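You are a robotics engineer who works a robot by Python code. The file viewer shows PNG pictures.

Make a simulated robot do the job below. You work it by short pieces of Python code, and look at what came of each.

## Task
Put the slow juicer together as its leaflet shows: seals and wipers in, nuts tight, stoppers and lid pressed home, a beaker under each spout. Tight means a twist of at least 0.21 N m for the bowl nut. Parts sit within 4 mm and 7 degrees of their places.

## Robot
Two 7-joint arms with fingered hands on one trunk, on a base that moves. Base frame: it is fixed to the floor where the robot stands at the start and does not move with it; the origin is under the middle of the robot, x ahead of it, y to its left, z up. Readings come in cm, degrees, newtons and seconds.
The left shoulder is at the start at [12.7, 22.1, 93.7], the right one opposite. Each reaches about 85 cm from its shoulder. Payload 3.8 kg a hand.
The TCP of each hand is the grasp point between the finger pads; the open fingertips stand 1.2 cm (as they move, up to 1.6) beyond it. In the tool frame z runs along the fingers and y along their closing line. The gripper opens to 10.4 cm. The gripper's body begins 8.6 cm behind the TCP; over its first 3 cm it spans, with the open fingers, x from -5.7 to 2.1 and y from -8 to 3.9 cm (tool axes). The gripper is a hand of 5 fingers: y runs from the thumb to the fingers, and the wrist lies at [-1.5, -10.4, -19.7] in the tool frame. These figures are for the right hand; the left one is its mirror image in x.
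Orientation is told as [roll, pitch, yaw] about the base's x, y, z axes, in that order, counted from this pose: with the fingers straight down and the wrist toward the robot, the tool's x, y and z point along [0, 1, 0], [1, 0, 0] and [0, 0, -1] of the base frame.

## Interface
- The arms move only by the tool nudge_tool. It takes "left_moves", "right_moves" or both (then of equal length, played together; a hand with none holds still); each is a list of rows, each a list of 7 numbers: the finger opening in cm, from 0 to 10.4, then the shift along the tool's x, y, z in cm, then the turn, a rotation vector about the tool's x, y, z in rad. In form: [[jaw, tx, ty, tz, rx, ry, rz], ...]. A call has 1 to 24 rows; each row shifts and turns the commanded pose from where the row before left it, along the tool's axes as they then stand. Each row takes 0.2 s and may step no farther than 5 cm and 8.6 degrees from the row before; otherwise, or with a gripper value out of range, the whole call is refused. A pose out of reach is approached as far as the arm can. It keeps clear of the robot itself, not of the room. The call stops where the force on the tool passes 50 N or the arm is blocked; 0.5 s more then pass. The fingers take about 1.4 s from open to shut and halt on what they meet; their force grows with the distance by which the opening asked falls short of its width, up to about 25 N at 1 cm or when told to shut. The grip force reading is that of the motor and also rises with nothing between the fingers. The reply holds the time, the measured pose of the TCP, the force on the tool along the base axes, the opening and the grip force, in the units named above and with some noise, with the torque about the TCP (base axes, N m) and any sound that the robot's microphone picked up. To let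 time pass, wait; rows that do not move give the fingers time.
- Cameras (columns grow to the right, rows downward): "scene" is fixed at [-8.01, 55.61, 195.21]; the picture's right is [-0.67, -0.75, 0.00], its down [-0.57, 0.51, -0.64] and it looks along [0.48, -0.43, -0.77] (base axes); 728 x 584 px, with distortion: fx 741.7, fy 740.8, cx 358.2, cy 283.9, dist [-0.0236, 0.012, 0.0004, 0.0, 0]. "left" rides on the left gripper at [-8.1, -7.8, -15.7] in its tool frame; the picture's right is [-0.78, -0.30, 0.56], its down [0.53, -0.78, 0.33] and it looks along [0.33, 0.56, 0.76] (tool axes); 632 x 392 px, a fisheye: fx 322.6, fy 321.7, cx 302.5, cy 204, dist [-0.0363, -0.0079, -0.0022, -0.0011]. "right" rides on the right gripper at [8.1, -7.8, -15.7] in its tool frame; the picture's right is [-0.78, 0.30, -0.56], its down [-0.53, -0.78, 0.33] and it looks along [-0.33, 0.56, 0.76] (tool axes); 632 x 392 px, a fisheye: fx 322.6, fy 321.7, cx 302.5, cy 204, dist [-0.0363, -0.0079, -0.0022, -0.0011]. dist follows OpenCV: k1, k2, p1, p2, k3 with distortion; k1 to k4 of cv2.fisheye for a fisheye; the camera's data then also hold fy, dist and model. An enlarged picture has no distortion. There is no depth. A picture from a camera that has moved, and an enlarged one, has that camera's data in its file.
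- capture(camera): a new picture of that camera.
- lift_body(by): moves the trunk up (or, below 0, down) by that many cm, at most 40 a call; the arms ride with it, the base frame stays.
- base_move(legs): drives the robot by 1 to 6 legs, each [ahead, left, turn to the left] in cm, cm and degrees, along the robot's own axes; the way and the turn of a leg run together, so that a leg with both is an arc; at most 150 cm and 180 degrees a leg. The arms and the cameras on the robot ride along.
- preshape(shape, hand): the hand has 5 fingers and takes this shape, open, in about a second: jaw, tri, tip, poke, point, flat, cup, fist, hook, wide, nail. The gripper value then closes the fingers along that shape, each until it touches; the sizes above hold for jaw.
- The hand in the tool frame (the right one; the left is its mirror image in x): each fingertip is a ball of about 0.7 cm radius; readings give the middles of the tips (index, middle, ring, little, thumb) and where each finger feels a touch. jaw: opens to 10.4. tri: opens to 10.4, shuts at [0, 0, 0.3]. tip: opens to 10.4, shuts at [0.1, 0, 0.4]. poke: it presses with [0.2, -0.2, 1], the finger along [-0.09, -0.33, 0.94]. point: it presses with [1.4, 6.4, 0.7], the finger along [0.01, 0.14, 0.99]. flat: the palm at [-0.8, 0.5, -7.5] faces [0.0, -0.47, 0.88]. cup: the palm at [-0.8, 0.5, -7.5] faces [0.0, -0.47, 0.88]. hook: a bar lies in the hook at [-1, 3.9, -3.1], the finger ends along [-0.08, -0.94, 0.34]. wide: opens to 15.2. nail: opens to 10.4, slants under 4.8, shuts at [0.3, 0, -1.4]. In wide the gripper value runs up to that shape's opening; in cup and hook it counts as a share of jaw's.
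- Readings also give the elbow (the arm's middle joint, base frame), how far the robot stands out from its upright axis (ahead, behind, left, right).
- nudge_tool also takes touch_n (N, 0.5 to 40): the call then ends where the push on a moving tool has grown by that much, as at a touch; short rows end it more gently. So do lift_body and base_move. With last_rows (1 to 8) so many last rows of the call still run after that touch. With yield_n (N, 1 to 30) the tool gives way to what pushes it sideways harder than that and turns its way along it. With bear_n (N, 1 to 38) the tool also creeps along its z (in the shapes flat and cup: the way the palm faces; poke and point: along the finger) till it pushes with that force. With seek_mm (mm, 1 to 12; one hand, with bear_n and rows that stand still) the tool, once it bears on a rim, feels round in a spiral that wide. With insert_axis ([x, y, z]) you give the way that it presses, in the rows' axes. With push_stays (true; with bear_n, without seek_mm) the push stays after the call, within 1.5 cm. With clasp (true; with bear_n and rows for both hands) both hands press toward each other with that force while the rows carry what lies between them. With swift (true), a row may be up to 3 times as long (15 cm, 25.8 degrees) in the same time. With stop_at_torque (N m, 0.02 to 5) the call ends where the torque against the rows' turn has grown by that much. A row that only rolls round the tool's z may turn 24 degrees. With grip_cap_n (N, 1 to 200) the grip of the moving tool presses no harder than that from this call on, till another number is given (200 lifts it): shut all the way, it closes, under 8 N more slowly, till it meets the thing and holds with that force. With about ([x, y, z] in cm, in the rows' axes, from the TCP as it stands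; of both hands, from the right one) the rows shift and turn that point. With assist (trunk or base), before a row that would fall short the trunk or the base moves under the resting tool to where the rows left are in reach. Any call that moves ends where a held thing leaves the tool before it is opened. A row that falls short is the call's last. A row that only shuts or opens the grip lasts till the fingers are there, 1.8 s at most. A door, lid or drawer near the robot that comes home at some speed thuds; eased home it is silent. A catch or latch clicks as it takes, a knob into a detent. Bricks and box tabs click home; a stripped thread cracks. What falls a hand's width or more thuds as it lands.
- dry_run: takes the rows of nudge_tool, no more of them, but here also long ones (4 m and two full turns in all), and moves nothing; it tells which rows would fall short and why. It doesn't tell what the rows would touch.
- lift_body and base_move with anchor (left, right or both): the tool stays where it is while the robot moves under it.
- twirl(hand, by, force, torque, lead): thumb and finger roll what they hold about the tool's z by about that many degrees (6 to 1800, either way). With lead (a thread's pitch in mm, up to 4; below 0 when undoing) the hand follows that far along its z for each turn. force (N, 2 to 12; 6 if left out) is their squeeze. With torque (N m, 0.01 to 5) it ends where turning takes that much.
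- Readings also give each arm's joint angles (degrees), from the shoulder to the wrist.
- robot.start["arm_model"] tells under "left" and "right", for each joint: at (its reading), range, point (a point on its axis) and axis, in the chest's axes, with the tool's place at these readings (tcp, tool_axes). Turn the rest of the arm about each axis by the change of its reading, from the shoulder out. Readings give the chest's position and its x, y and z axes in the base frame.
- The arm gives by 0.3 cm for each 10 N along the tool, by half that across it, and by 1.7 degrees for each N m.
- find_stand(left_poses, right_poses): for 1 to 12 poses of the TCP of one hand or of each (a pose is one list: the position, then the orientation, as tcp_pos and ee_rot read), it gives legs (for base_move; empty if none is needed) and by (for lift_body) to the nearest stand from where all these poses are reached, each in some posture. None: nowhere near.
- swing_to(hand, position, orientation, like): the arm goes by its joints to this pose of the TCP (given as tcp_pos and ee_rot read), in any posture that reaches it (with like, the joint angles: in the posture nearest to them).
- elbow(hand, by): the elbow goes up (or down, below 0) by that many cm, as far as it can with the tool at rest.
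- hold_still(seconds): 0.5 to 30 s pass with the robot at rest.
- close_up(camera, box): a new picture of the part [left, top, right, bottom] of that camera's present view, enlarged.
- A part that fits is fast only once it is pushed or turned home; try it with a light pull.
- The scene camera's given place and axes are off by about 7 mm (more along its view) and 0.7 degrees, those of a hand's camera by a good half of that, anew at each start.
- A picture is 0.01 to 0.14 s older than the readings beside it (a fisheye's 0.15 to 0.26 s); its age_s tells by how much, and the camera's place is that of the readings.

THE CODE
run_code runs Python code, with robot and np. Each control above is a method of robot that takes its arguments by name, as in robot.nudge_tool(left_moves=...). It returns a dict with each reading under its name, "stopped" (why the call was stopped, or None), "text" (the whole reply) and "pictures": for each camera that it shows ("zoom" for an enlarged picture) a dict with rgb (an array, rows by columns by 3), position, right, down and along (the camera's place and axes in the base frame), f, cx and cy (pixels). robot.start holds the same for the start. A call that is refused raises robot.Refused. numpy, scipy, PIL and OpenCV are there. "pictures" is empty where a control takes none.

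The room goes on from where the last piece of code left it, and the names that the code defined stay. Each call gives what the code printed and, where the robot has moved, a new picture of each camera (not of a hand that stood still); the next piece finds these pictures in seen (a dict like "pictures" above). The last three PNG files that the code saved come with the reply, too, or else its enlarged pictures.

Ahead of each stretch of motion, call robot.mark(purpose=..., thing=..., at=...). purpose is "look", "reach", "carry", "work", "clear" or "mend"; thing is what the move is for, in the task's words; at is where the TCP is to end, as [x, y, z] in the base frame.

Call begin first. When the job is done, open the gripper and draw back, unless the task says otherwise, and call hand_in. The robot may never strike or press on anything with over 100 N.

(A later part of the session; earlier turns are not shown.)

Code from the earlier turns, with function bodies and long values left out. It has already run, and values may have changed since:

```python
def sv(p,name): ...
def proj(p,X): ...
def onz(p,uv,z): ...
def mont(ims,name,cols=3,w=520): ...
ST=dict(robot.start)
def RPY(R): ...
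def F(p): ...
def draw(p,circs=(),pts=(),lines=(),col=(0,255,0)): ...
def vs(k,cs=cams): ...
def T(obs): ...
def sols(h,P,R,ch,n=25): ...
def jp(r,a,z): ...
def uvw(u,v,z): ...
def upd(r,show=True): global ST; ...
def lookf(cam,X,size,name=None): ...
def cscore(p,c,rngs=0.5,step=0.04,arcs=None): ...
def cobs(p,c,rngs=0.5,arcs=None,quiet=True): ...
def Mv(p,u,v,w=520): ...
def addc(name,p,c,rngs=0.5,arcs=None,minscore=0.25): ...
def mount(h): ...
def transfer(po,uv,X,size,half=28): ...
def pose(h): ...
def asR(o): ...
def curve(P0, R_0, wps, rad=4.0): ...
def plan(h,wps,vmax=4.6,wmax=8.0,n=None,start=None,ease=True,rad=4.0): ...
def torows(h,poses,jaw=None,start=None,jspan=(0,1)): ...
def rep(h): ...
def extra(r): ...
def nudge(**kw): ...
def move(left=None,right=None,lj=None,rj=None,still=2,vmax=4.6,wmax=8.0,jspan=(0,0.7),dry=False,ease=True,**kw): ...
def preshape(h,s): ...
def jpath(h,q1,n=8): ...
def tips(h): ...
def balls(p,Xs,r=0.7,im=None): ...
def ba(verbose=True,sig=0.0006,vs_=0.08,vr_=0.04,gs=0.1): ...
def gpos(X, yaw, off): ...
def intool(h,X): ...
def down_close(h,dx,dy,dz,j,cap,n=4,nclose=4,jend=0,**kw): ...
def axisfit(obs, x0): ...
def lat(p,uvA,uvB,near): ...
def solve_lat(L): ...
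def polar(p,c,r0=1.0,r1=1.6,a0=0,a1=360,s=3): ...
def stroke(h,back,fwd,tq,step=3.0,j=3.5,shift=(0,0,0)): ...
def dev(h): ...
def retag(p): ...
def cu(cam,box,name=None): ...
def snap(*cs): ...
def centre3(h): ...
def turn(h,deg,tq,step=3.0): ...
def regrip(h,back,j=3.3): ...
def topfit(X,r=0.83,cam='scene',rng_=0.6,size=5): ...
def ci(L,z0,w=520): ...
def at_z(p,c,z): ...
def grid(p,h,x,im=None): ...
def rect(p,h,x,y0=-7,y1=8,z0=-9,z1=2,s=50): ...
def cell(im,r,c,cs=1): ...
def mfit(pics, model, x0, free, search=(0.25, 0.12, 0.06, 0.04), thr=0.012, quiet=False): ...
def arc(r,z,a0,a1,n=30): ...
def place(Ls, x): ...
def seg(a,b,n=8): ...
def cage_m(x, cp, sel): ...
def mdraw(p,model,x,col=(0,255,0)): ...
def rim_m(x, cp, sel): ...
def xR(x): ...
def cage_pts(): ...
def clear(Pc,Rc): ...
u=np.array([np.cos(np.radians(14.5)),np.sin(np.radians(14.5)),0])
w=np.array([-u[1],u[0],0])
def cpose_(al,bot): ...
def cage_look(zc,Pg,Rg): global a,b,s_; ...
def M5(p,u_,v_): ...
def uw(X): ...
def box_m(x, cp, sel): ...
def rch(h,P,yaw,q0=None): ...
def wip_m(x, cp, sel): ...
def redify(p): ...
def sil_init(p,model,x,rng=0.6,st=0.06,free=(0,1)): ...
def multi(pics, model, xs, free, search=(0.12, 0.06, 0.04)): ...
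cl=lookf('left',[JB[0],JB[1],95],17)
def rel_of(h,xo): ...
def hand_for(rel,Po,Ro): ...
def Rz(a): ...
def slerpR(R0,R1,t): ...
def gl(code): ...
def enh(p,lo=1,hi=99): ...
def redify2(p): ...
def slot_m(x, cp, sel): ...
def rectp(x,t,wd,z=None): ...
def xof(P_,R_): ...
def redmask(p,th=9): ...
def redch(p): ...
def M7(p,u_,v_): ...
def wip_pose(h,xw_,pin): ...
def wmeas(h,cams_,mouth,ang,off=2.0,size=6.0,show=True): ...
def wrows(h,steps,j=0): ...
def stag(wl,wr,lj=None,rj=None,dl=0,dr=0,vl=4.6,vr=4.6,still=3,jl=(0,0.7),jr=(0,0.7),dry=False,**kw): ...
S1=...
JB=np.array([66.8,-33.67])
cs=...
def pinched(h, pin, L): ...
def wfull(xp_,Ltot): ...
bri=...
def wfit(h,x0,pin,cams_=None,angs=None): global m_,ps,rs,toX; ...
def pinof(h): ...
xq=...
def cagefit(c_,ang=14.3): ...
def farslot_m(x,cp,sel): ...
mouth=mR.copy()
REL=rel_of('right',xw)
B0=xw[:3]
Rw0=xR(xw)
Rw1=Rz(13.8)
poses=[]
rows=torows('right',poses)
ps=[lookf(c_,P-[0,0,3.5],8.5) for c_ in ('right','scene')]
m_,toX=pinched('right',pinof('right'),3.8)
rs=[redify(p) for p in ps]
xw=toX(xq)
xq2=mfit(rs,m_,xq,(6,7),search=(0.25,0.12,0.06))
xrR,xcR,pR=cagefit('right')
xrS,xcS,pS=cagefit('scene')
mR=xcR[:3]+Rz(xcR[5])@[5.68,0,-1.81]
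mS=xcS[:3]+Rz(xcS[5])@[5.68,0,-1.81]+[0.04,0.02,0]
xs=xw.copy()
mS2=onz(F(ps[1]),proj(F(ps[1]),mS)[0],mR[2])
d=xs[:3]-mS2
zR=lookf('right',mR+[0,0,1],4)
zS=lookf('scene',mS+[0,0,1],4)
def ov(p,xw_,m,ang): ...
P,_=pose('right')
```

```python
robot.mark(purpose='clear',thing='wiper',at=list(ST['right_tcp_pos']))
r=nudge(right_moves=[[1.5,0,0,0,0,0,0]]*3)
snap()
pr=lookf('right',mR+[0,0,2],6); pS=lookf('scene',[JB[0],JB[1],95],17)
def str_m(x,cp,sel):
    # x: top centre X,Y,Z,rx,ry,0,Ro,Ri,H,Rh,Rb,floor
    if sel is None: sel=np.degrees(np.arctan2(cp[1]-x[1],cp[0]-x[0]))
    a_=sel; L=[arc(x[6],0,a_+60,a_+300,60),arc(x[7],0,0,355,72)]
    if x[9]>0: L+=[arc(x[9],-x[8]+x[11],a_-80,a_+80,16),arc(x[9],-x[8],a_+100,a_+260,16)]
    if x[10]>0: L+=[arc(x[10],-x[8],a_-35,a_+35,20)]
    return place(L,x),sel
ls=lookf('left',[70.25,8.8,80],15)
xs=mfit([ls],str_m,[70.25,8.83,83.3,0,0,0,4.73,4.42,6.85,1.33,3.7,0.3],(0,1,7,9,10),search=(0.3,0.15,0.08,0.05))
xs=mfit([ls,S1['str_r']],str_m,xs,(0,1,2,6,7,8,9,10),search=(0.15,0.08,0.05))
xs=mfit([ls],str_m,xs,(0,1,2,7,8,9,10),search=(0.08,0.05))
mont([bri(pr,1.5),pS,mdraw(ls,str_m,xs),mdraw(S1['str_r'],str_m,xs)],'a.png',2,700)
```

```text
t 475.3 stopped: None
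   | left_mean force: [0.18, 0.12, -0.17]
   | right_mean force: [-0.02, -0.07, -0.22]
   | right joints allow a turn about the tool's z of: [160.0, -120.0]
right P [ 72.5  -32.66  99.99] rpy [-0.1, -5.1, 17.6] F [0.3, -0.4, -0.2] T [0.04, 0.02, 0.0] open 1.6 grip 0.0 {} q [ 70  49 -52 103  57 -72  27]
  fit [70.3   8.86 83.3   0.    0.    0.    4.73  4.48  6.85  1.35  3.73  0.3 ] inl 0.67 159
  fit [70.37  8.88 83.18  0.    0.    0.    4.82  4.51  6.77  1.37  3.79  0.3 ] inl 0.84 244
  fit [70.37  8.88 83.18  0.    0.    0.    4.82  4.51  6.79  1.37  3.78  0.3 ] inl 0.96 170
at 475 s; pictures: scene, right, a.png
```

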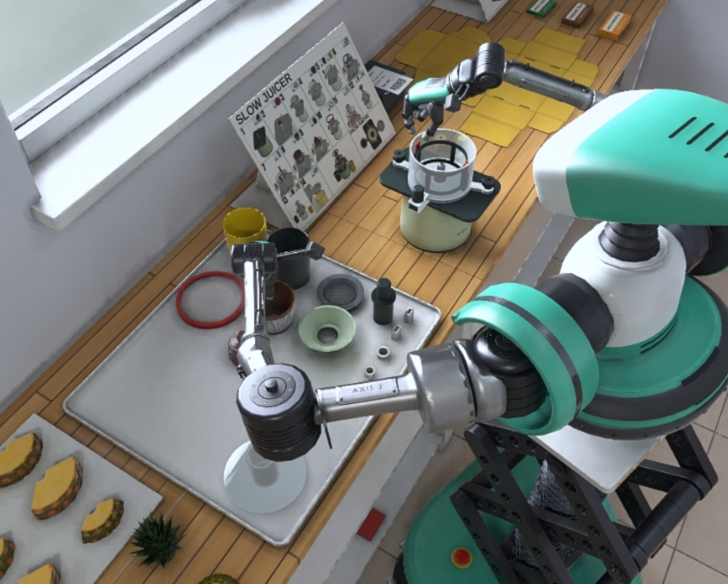

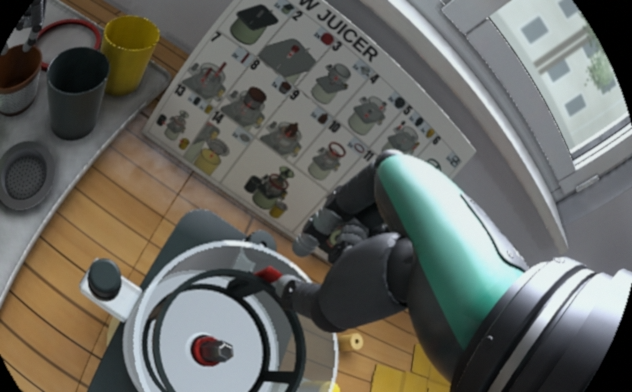

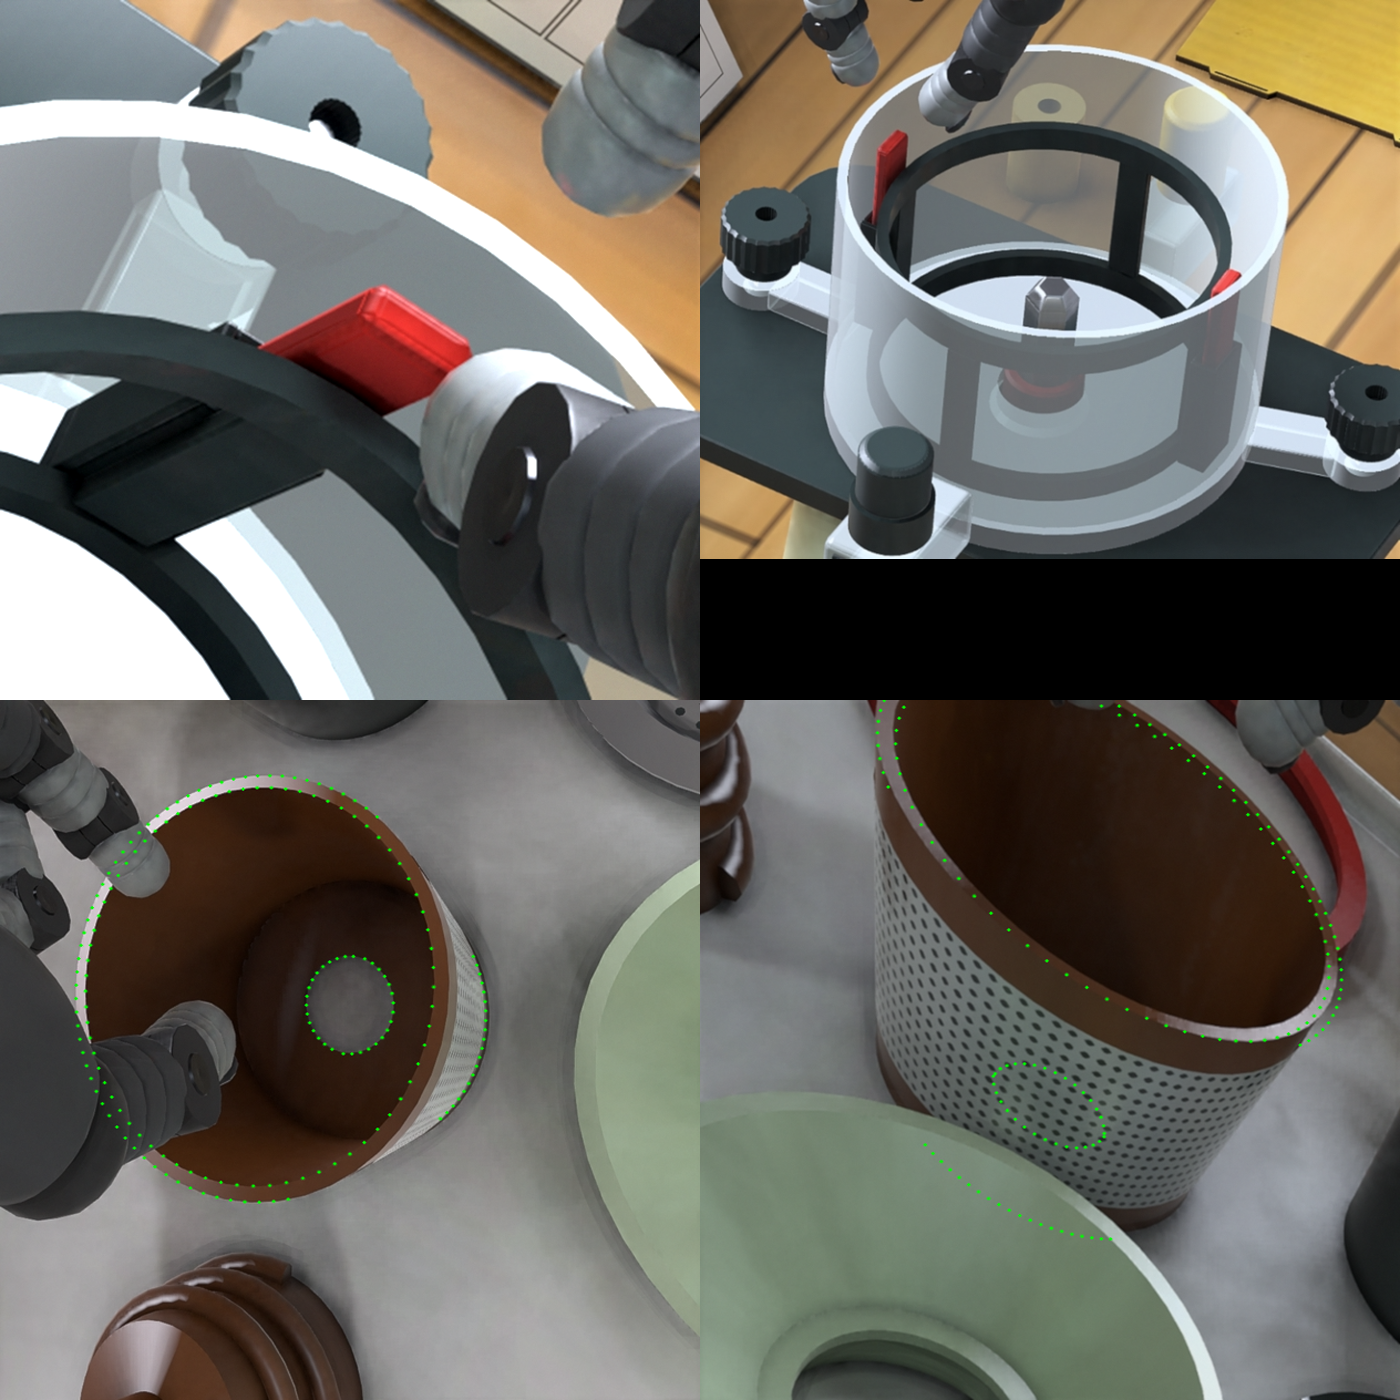

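```python
STR=xs.copy(); STR[6]=4.79; STR[7]=4.49
tg=gpos([70.35,8.87,81.1],-30,[0.05,-0.05,0])
wl=[((tg[0],tg[1],85),-30,1.0),(tg,-30)]
wr=[((72.3,-32.9,104),20,2.5),((66,-46,105),42,5),((60,-57,103),60)]
r=stag(wl,wr,lj=2.6,rj=3.5,vl=1.0,vr=4.0,still=1,dry=True)
robot.mark(purpose='reach',thing='strainer',at=list(map(float,tg)))
r=stag(wl,wr,lj=2.6,rj=3.5,vl=1.0,vr=4.0,still=1,jr=(0.3,0.9))
if abs(ST['left_wrist_force'][2])<3:
    r=nudge(left_moves=[[j_,0,0,0,0,0,0] for j_ in (3.5,4.3,5.2,6.0,6.6,6.6,6.6,6.6)]); print(ST['left_fingertips'])
snap('left','scene')
ls=lookf('left',[70.3,8.8,80],14)
xs=mfit([ls],str_m,STR,(0,1,2,3,4),search=(0.3,0.15,0.08,0.05)); print(intool('left',xs[:3]))
sv(mdraw(ls,str_m,xs),'a.png')
```

```text
10 every row is in reach
left fingertips at the last pose, as now bent (base frame): [[72.1, 7.8, 80.6], [70.6, 9.6, 85.7], [71.1, 11.2, 86.6], [71.5, 12.2, 87.2], [68.6, 9.8, 80.8]]
right fingertips at the last pose, as now bent (base frame): [[60.6, -55.7, 102.7], [60.4, -57.6, 107.8], [61.7, -58.7, 108.7], [62.6, -59.4, 109.3], [59.1, -58.1, 102.8]]
t 477.8 stopped: None
   | left joints allow a turn about the tool's z of: [90.0, -170.0]
   | right joints allow a turn about the tool's z of: [130.0, -40.0]
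left P [70.38  8.7  80.99] rpy [-0.1, 0.0, -29.9] F [0.4, -0.1, -0.2] T [-0.01, -0.01, -0.02] open 2.76 grip 0.1 {} q [ 81  59 -93  92  76 -36   8]
right P [ 59.98 -56.82 103.07] rpy [-0.1, 0.1, 59.8] F [0.0, -0.4, 0.2] T [0.05, 0.0, 0.01] open 3.46 grip 0.0 {} q [ 59  81 -35  88 114 -84 -53]
t 483.3 stopped: None
   | left_mean force: [-0.57, 0.68, 1.45]
   | left_touch: [[-0.37, 4.74, -2.11], -, -, -, [-0.1, -4.1, -1.43]]
   | right_mean force: [-0.02, -0.07, -0.06]
   | left joints allow a turn about the tool's z of: [90.0, -170.0]
left P [70.29  8.83 81.06] rpy [0.0, 0.3, -30.0] F [-1.2, 0.1, 2.8] T [0.13, 0.22, 0.02] open 6.1 grip 0.1 {'left_touch': [[-0.37, 4.74, -2.11], None, None, None, [-0.1, -4.1, -1.43]]} q [ 81  59 -93  92  76 -37   7]
[[0.02, 3.44, 0.48], [0.82, -0.29, -4.72], [2.47, -0.71, -5.67], [3.62, -0.77, -6.15], [-0.37, -1.78, 0.12]]
  fit [70.41  8.75 83.04 -1.5  -2.05  0.    4.79  4.49  6.79  1.37  3.78  0.3 ] inl 0.67 101
[-0.    0.13 -1.98]
at 483 s; pictures: scene, right, left, a.png
```

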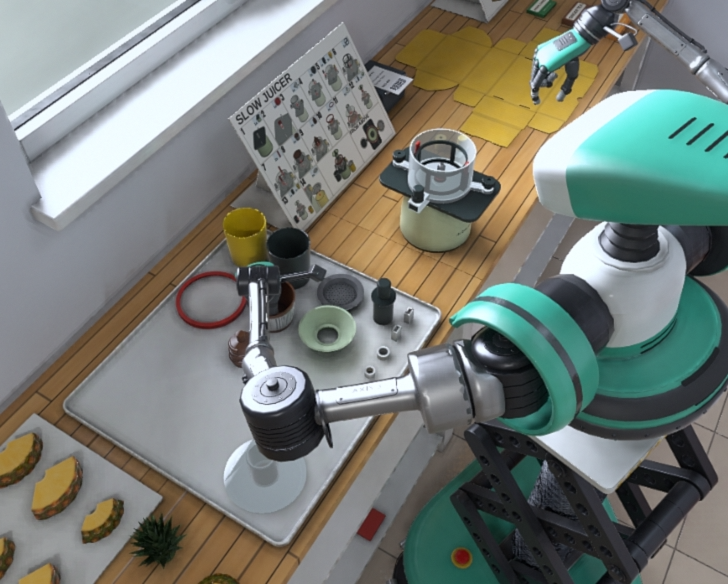

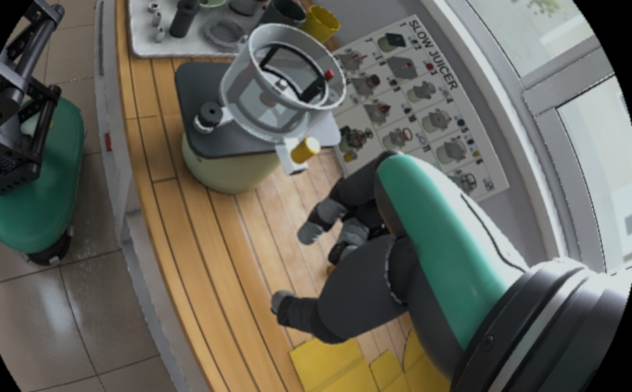

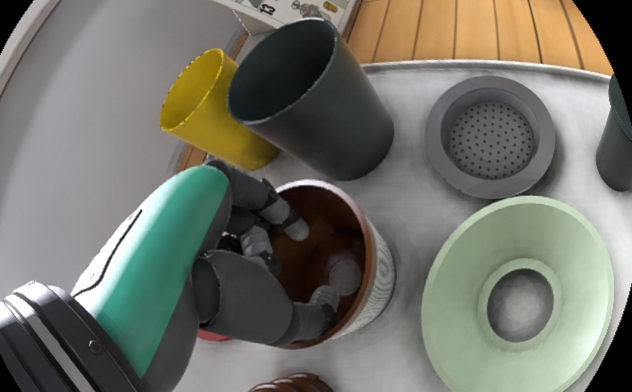

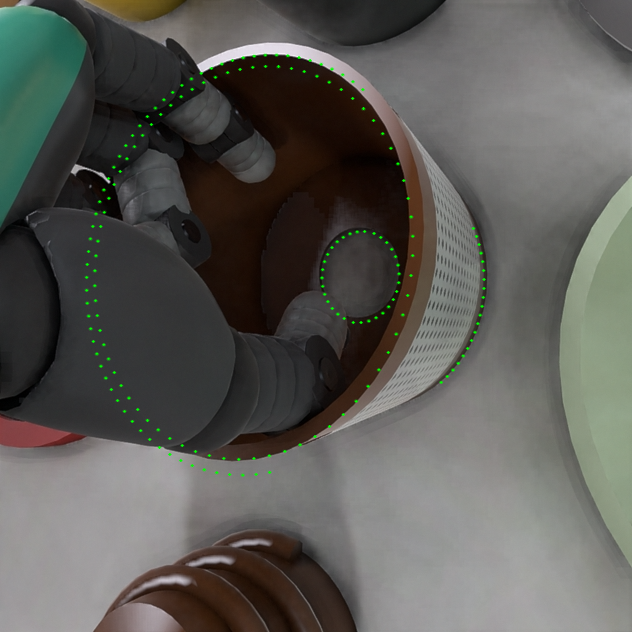

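```python
r=nudge(left_moves=[[7.5,0,0,0,0,0,0]]*5); print(ST['left_fingertips'])
snap('left','scene')
ls=lookf('left',[70.3,8.8,80],14)
xs=mfit([ls],str_m,STR,(0,1,2,3,4),search=(0.4,0.3,0.15,0.08,0.05)); print(intool('left',xs[:3]))
sv(mdraw(ls,str_m,xs),'a.png')
```

```text
t 485.4 stopped: None
   | left_mean force: [-0.41, 0.69, 2.83]
   | left_touch: [[-0.4, 4.64, -1.48], -, -, -, [-0.19, -4.15, -1.38]]
   | right_mean force: [0.03, -0.13, 0.07]
   | left joints allow a turn about the tool's z of: [90.0, -170.0]
left P [70.33  8.81 81.06] rpy [0.0, 0.2, -30.0] F [0.2, 1.1, 2.4] T [0.13, 0.19, -0.04] open 6.89 grip 0.0 {'left_touch': [[-0.4, 4.64, -1.48], None, None, None, [-0.19, -4.15, -1.38]]} q [ 81  59 -93  92  76 -37   7]
[[-0.1, 3.49, 0.51], [0.82, -0.29, -4.72], [2.47, -0.71, -5.67], [3.62, -0.77, -6.15], [-0.4, -1.88, 0.08]]
  fit [70.48  8.76 82.94 -2.7  -2.63  0.    4.79  4.49  6.79  1.37  3.78  0.3 ] inl 0.84 116
[ 0.03  0.14 -1.89]
at 486 s; pictures: scene, left, a.png
```

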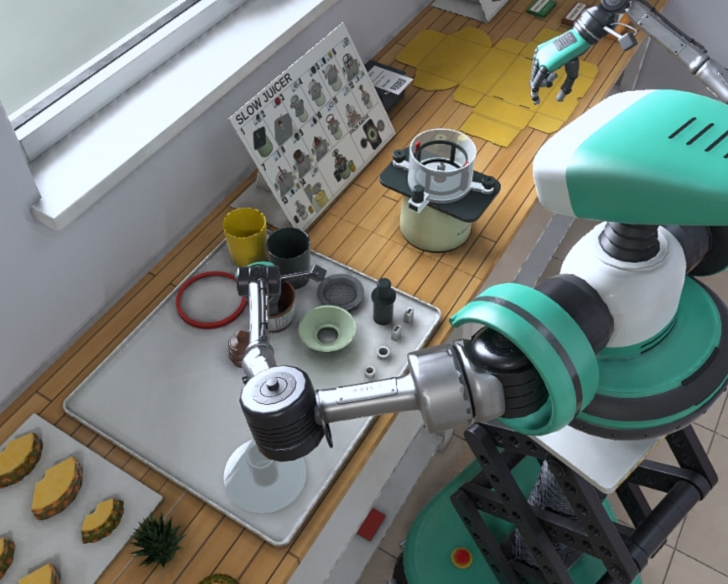

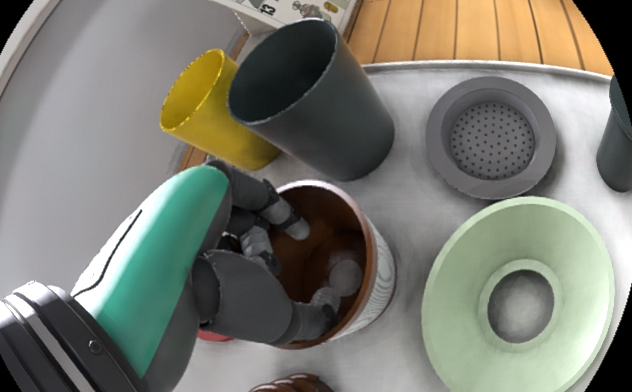

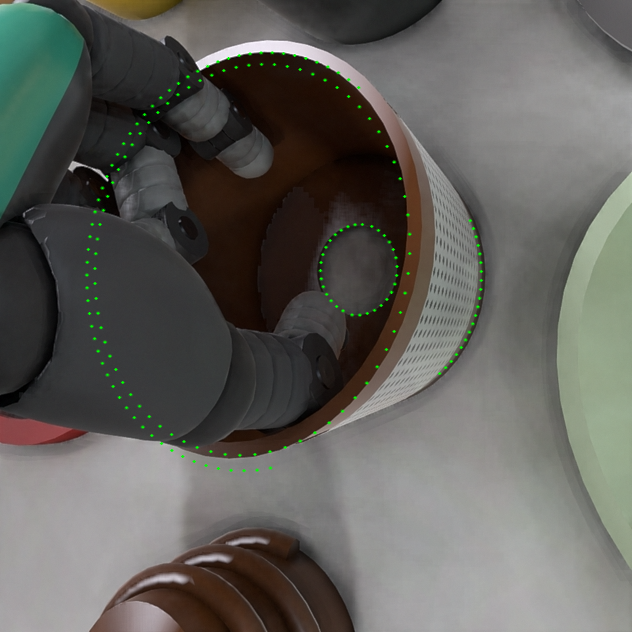

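```python
robot.mark(purpose='carry',thing='strainer',at=[70.3,8.8,84.0])
r=nudge(left_moves=[[7.5,0,0,-0.6,0,0,0],[7.5,0,0,-1.2,0,0,0],[7.5,0,0,-1.2,0,0,0]]+[[7.5,0,0,0,0,0,0]]*4); print(ST['left_fingertips'])
snap('left','scene')
P,Rh=pose('left')
ls=lookf('left',P-[0,0,1],14); ss=lookf('scene',P-[0,0,1],16)
x0=STR.copy(); x0[:3]=P+Rh@[0,0.4,-2.1]
x0=sil_init(ls,str_m,x0,0.5,0.05)
xs=mfit([ls],str_m,x0,(0,1,2,3,4),search=(0.2,0.15,0.08,0.05)); print(intool('left',xs[:3]))
mont([mdraw(ls,str_m,xs),mdraw(ss,str_m,xs)],'a.png',2,700)
```

```text
t 487.4 stopped: None
   | left_mean force: [-0.02, -0.12, -2.81]
   | left_touch: [[-0.36, 4.63, -1.44], -, -, -, [-0.05, -4.07, -1.4]]
   | right_mean force: [-0.1, 0.06, 0.22]
   | left joints allow a turn about the tool's z of: [100.0, -180.0]
left P [70.4   8.81 83.89] rpy [0.0, 0.0, -30.1] F [0.6, -0.3, -2.7] T [-0.01, 0.03, -0.01] open 7.03 grip 0.1 {'left_touch': [[-0.36, 4.63, -1.44], None, None, None, [-0.05, -4.07, -1.4]]} q [ 83  61 -91  94  77 -40   7]
[[-0.1, 3.49, 0.51], [0.82, -0.29, -4.72], [2.47, -0.71, -5.67], [3.62, -0.77, -6.15], [-0.4, -1.88, 0.08]]
  fit [70.62  8.5  86.05 -1.01 -0.42  0.    4.79  4.49  6.79  1.37  3.78  0.3 ] inl 0.82 125
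[-0.16  0.35 -2.16]
at 487 s; pictures: scene, left, a.png
```

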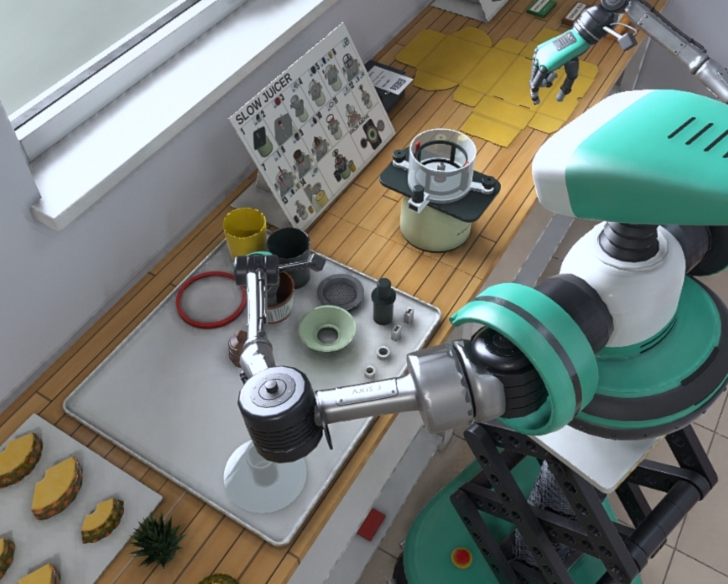

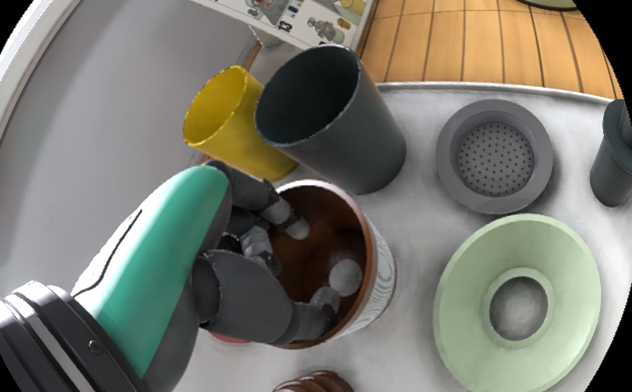

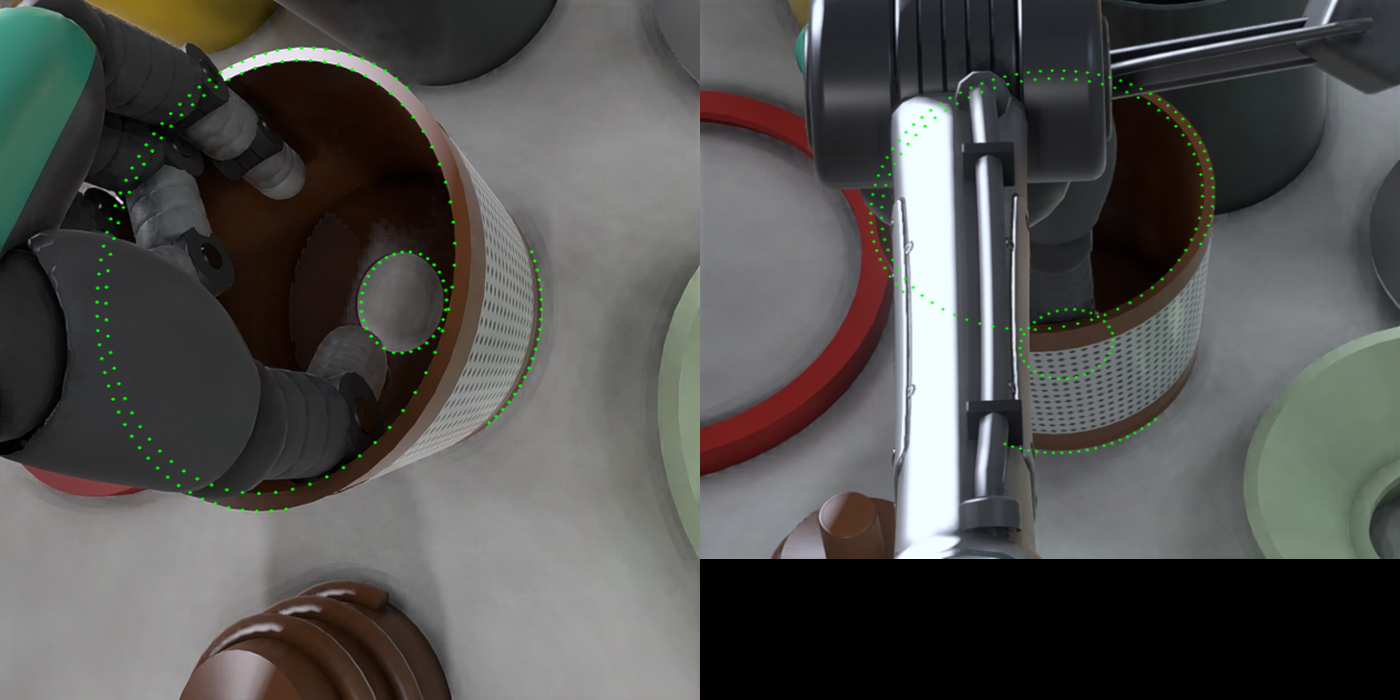

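```python
REL=rel_of('left',xs); JB=np.array([66.78,-33.64])
Pt,Rt=hand_for(REL,[JB[0],JB[1],98.0+6.79],Rz(-3)); print(Pt,RPY(Rt)); rp=list(RPY(Rt))
wp=[((70,7,95),-30,5),((68,-16,105.5),-32,8),((Pt[0],Pt[1],105.5),rp,2),(Pt,rp)]
r=move(left=wp,dry=True,vmax=3.4)
if 'every row is in reach' in r['text']:
    robot.mark(purpose='carry',thing='strainer',at=list(map(float,Pt)))
    r=move(left=wp,vmax=3.4,still=4); print(ST['left_fingertips'])
    snap()
    P,Rh=pose('left'); Rg=Rh@REL[1].T; Pg=P-Rg@REL[0]
    a,b,s_=[lookf(c_,[JB[0],JB[1],99.5],18) for c_ in ('left','right','scene')]
    x0=STR.copy(); x0[:5]=xof(Pg,Rg)[:5]
    xs=mfit([a],str_m,x0,(0,1,2,3,4),search=(0.3,0.15,0.08,0.05)); print(intool('left',xs[:3]))
    mont([mdraw(p,str_m,xs) for p in (a,b,s_)],'a.png',3,620)
```

```text
[ 66.56 -33.28 102.63] [  0.67   0.87 -33.09]
20 rows; every row is in reach
left fingertips at the last pose, as now bent (base frame): [[69.5, -35.3, 102.3], [66.9, -32.5, 107.5], [67.4, -31.0, 108.5], [68.0, -30.0, 109.1], [64.8, -32.6, 102.8]]
t 491.9 stopped: None
   | left_mean force: [0.05, -0.3, -3.01]
   | left_touch: [[-0.4, 4.6, -1.52], -, -, -, [-0.14, -4.15, -1.45]]
   | right_mean force: [-0.19, 0.02, -0.09]
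   | left joints allow a turn about the tool's z of: [70.0, -60.0]
left P [ 66.71 -33.36 102.53] rpy [0.5, 1.0, -33.4] F [0.1, 0.1, -3.5] T [0.0, 0.02, 0.02] open 6.92 grip 0.1 {'left_touch': [[-0.4, 4.6, -1.52], None, None, None, [-0.14, -4.15, -1.45]]} q [104   0 -88  73  71 -68  44]
[[0.0, 3.51, 0.48], [0.82, -0.29, -4.72], [2.47, -0.71, -5.67], [3.62, -0.77, -6.15], [-0.45, -1.87, 0.21]]
  fit [ 66.97 -33.69 104.7    0.15  -0.04   0.     4.79   4.49   6.79   1.37   3.78   0.3 ] inl 0.71 137
[-0.11  0.36 -2.17]
at 492 s; pictures: scene, left, a.png
```

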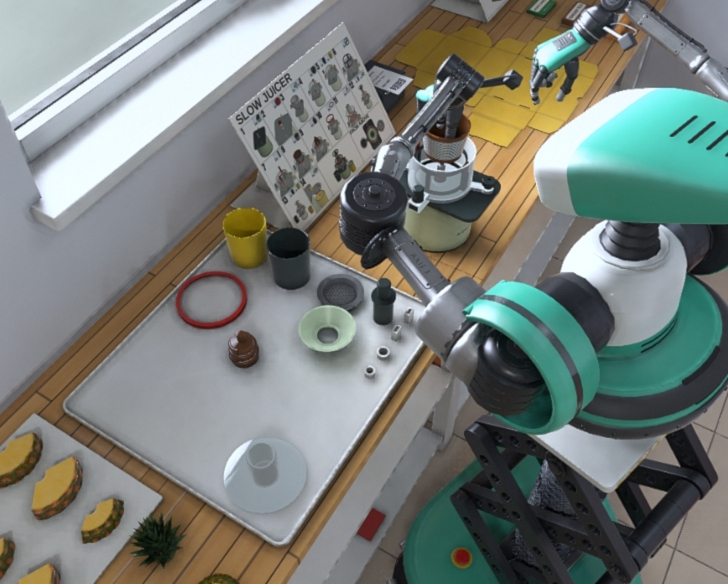

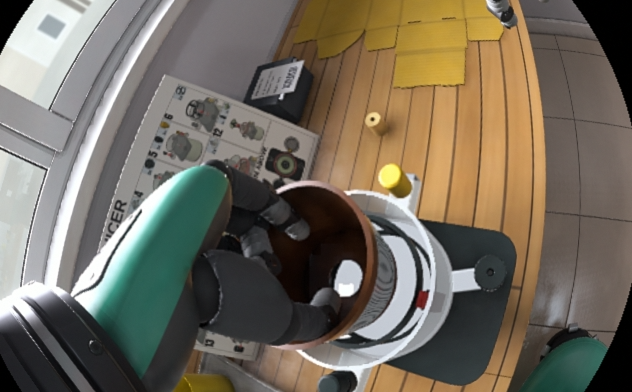

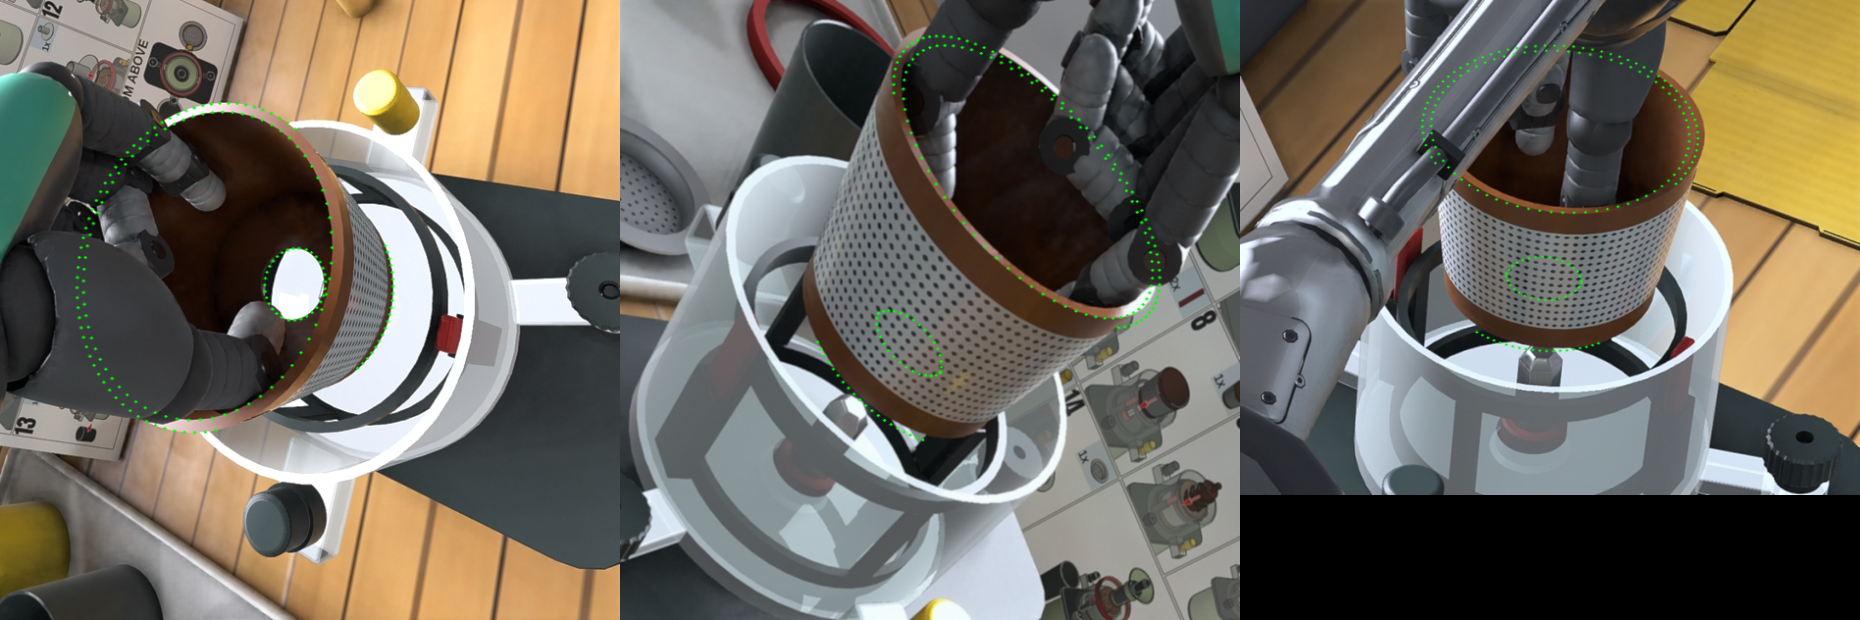

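```python
def seal_m(x,cp,sel):
    if sel is None: sel=np.degrees(np.arctan2(cp[1]-x[1],cp[0]-x[0]))
    return place([arc(x[6],-0.08,sel+60,sel+135,12),arc(x[6],-0.08,sel-135,sel-60,12),arc(x[6],-x[7],sel-75,sel+75,20)],x),sel
for p in (cs[0],pR,cl):
    xr=mfit([p],rim_m,[JB[0],JB[1],98.55,0,0,0,6.6,6.29],(0,1,2),search=(0.3,0.12,0.06,0.04),quiet=True)
    xe=mfit([redify(p)],seal_m,[xr[0],xr[1],xr[2]-7.0,0,0,0,1.23,0.6],(0,1,6),search=(0.2,0.1,0.05),quiet=True)
    print(p['cam'],np.round(F(p)['position']),'seal-rim',np.round(xe[:2]-xr[:2],2),xe[6].round(2))
def str2_m(x,cp,sel):
    if sel is None: sel=np.degrees(np.arctan2(cp[1]-x[1],cp[0]-x[0]))
    a_=sel; L=[arc(x[6],0,a_+70,a_+290,60),arc(x[7],0,0,355,72),arc(x[10],-x[8],a_-70,a_+70,40)]
    return place(L,x),sel
def reloff(pics,model,x0,free=(0,1),search=(0.3,0.15,0.08,0.05),zref=98.52,ptf=lambda x_:x_[:3]):
    A=[];B=[];fits=[]
    for p in pics:
        xr=mfit([p],rim_m,[JB[0],JB[1],zref,0,0,0,6.6,6.29],(0,1),search=(0.3,0.12,0.06,0.04),quiet=True)
        xo=mfit([p],model,x0,free,search=search,quiet=True); fits.append((xo,xr)); X=ptf(xo)
        d=X[:2]-xr[:2]; v=X-F(p)['position']; hv=v[:2]/np.hypot(*v[:2]); n=np.array([-hv[1],hv[0]]); k=np.hypot(*v[:2])/-v[2]
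        print(p['cam'],'rim',np.round(xr[:2],2),'off',np.round(d,2),'lat %.2f'%(d@n))
        A+=[np.r_[n,0],0.6*np.r_[hv,k]]; B+=[d@n,0.6*(d@hv)]
    s,*_=np.linalg.lstsq(np.array(A+[[0,0,0.3]]),np.array(B+[0]),rcond=None); print('offset',np.round(s,2),'res',np.round(np.array(A)@s-B,2)); return s,fits
s,fits=reloff([a,b,s_],str2_m,xs)
mont([mdraw(dict(p,rgb=mdraw(p,str2_m,f_[0])),rim_m,f_[1],(255,0,0)) for p,f_ in zip((a,b,s_),fits)],'a.png',3,620)
```

```text
right [ 63. -25. 122.] seal-rim [-0.01  0.05] 1.29
right [ 61. -28. 117.] seal-rim [-0.01  0.04] 1.29
left [ 56. -45. 121.] seal-rim [-0.06 -0.14] 1.21
left rim [ 66.96 -33.59] off [ 0.  -0.1] lat -0.10
right rim [ 66.83 -33.47] off [0.06 0.07] lat -0.01
scene rim [ 66.82 -33.73] off [ 0.09 -0.25] lat -0.09
offset [-0.05 -0.11  0.1 ] res [ 0.    0.02 -0.02  0.01 -0.02 -0.04]
at 492 s; pictures: a.png
```

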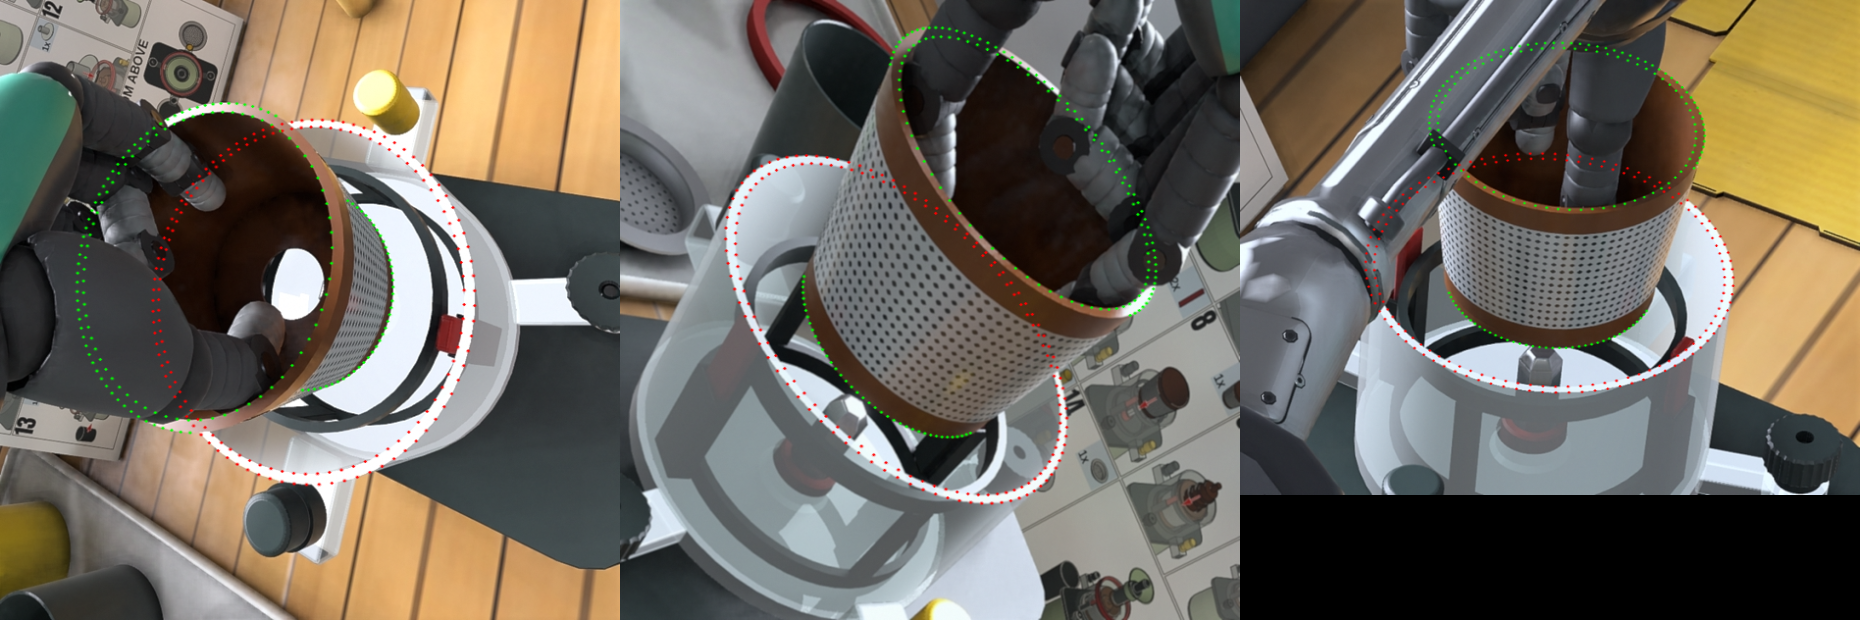

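```python
P,Rh=pose('left')
robot.mark(purpose='carry',thing='strainer',at=[P[0]+0.04,P[1]+0.11,P[2]-5.9])
steps=[[0.02,0.05,-0.3],[0.02,0.06,-0.5]]+[[0,0,-0.55]]*8+[[0,0,-0.45],[0,0,-0.25]]+[[0,0,0]]*4
r=nudge(left_moves=wrows('left',steps,7.5),touch_n=2.5); print(ST['left_fingertips'])
snap()
P,Rh=pose('left')
a,b,s_=[lookf(c_,[JB[0],JB[1],96.5],17) for c_ in ('left','right','scene')]
x0=xs.copy(); x0[:3]=P+Rh@[-0.11,0.36,-2.17]
xs=mfit([a],str_m,x0,(0,1,2,3,4),search=(0.2,0.1,0.08,0.05)); print(intool('left',xs[:3]))
s,fits=reloff([a,b,s_],str2_m,xs)
hz=lookf('left',[JB[0],JB[1],92.5],5)
mont([mdraw(dict(p,rgb=mdraw(p,str2_m,f_[0])),rim_m,f_[1],(255,0,0)) for p,f_ in zip((a,b,s_),fits)]+[bri(hz,1.8)],'a.png',2,700)
```

```text
t 495.5 stopped: None
   | left_mean force: [-0.1, 0.12, -2.83]
   | left_touch: [[-0.43, 4.61, -1.8], -, -, -, [0.02, -4.1, -1.34]]
   | right_mean force: [-0.24, 0.08, -0.25]
   | left joints allow a turn about the tool's z of: [70.0, -60.0]
left P [ 66.67 -33.12  96.83] rpy [0.5, 0.9, -33.3] F [-1.0, -1.1, -3.3] T [0.04, 0.0, -0.03] open 6.68 grip 0.2 {'left_touch': [[-0.43, 4.61, -1.8], None, None, None, [0.02, -4.1, -1.34]]} q [100   0 -92  75  67 -63  48]
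[[0.02, 3.36, 0.5], [0.82, -0.29, -4.72], [2.47, -0.71, -5.67], [3.62, -0.77, -6.15], [-0.45, -1.87, 0.21]]
  fit [ 66.9  -33.45  98.98   0.34  -0.38   0.     4.79   4.49   6.79   1.37   3.78   0.3 ] inl 0.78 124
[-0.13  0.34 -2.16]
left rim [ 66.81 -33.51] off [0.09 0.07] lat 0.04
right rim [ 66.8  -33.51] off [0.11 0.15] lat -0.01
scene rim [ 66.81 -33.75] off [0.07 0.03] lat 0.07
offset [0.05 0.06 0.05] res [ 0.01 -0.    0.   -0.02  0.01  0.01]
at 496 s; pictures: scene, left, a.png
```

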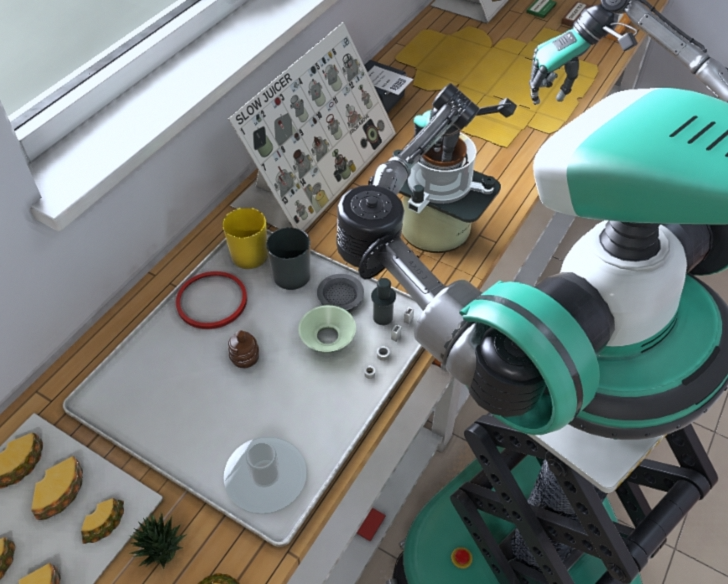

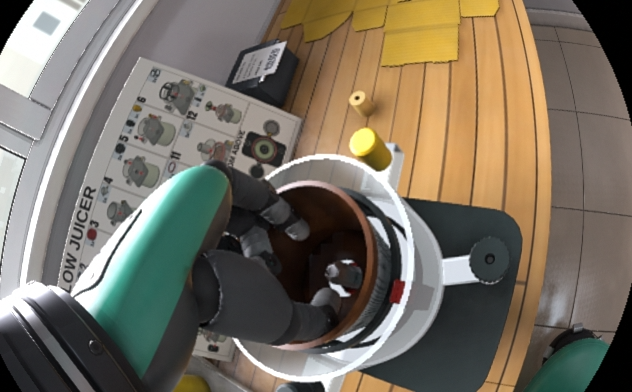

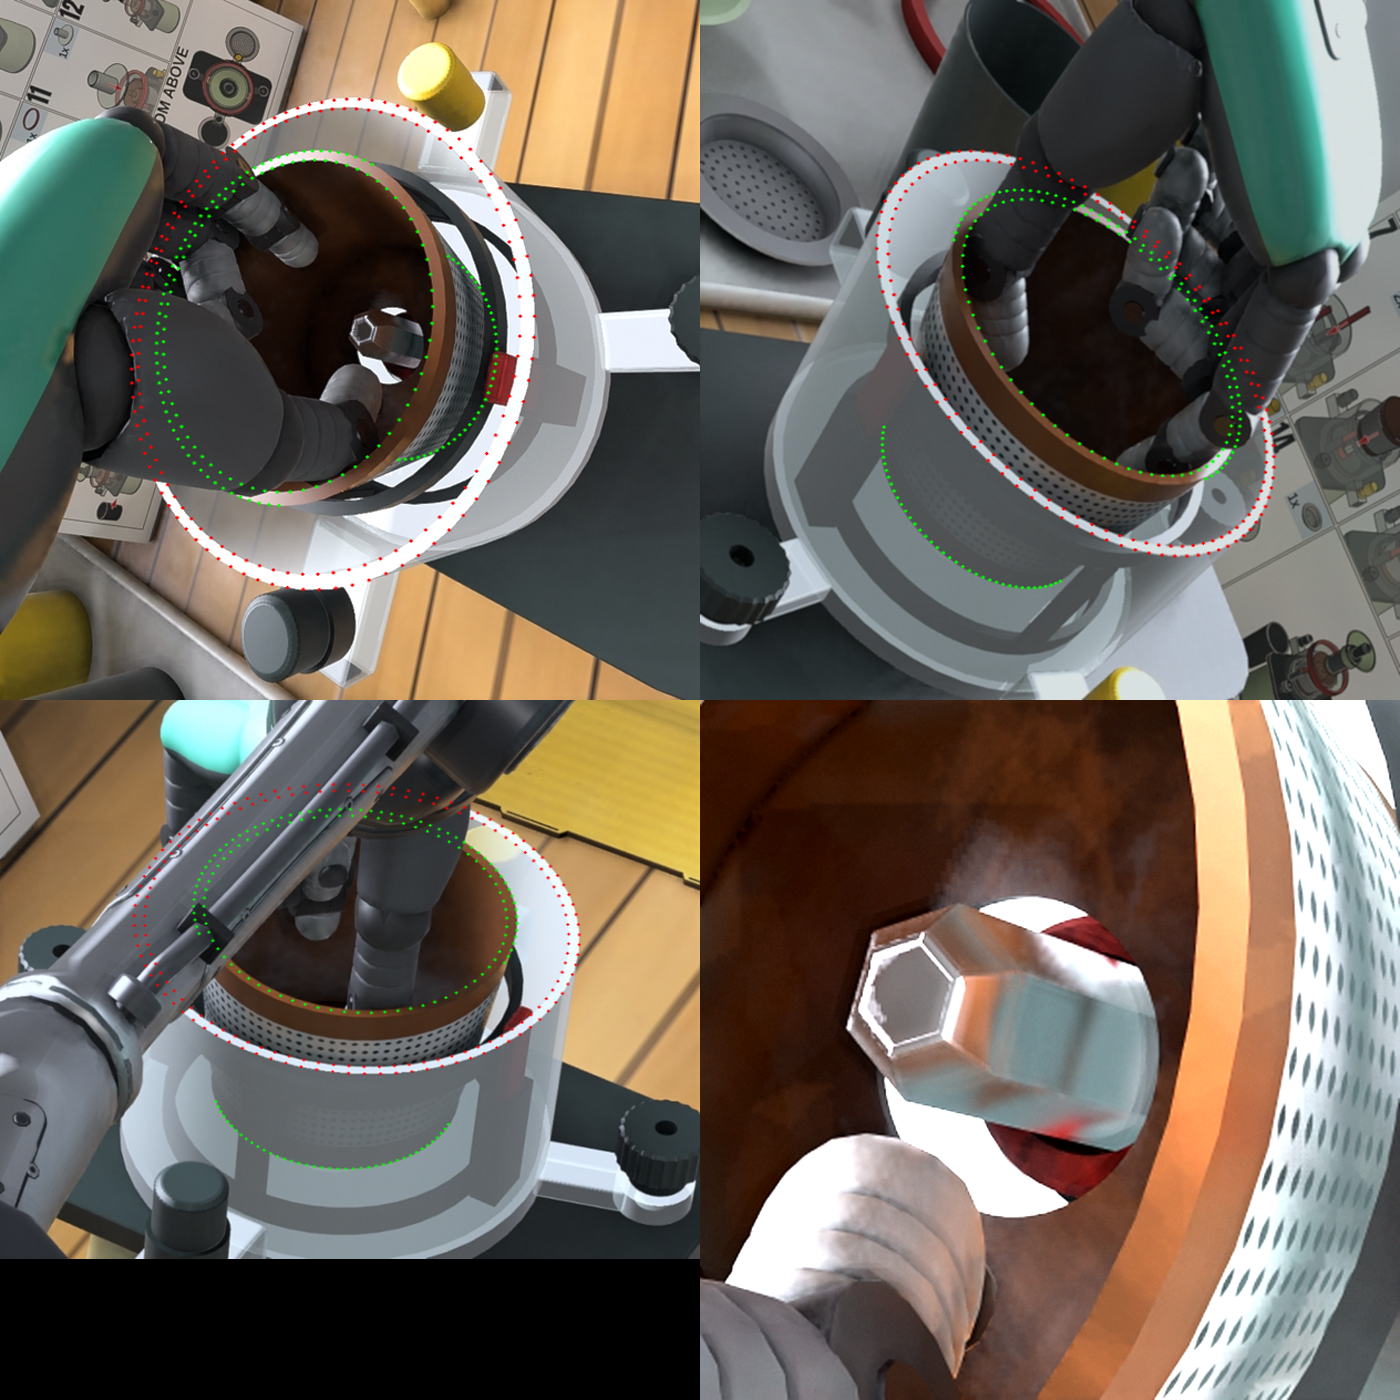

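```python
HZ=hz
robot.mark(purpose='carry',thing='strainer',at=[P[0]-0.04,P[1]-0.05,P[2]-1.4])
steps=[[-0.04,-0.05,-0.2],[0,0,-0.25],[0,0,-0.2],[0,0,-0.2],[0,0,-0.2],[0,0,-0.2],[0,0,-0.15],[0,0,-0.1]]+[[0,0,0]]*3
r=nudge(left_moves=wrows('left',steps,7.5),touch_n=5); print(ST['left_fingertips'])
snap()
P,Rh=pose('left')
a,b,s_=[lookf(c_,[JB[0],JB[1],96],17) for c_ in ('left','right','scene')]
x0=xs.copy(); x0[:3]=P+Rh@[-0.11,0.36,-2.17]
xs=mfit([a],str_m,x0,(0,1,2,3,4),search=(0.2,0.1,0.08,0.05)); print(intool('left',xs[:3]))
s,fits=reloff([a,b,s_],str2_m,xs)
hz=lookf('left',[JB[0],JB[1],92.5],5)
mont([mdraw(dict(p,rgb=mdraw(p,str2_m,f_[0])),rim_m,f_[1],(255,0,0)) for p,f_ in zip((a,b,s_),fits)]+[bri(hz,1.8)],'a.png',2,700)
```

```text
t 498.8 stopped: None
   | left_mean force: [0.72, 0.04, -0.67]
   | left_touch: [[-0.45, 4.52, -1.51], -, -, -, [-0.1, -4.14, -1.38]]
   | right_mean force: [-0.04, 0.24, 0.03]
   | left joints allow a turn about the tool's z of: [70.0, -60.0]
left P [ 66.67 -33.31  95.37] rpy [0.4, 1.0, -33.3] F [0.9, 0.0, -1.6] T [-0.01, 0.06, -0.01] open 7.09 grip 0.2 {'left_touch': [[-0.45, 4.52, -1.51], None, None, None, [-0.1, -4.14, -1.38]]} q [ 98   0 -93  74  66 -62  48]
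[[0.0, 3.47, 0.59], [0.82, -0.29, -4.72], [2.47, -0.71, -5.67], [3.62, -0.77, -6.15], [-0.45, -1.87, 0.21]]
  fit [ 66.95 -33.66  97.54   0.01  -0.51   0.     4.79   4.49   6.79   1.37   3.78   0.3 ] inl 0.70 131
[-0.12  0.38 -2.18]
left rim [ 66.8  -33.71] off [0.15 0.06] lat 0.02
right rim [ 66.79 -33.5 ] off [ 0.08 -0.19] lat -0.17
scene rim [ 66.81 -33.74] off [ 0.02 -0.03] lat -0.01
offset [ 0.11 -0.04 -0.05] res [-0.09 -0.06  0.06  0.04  0.06  0.  ]
at 499 s; pictures: scene, left, a.png
```

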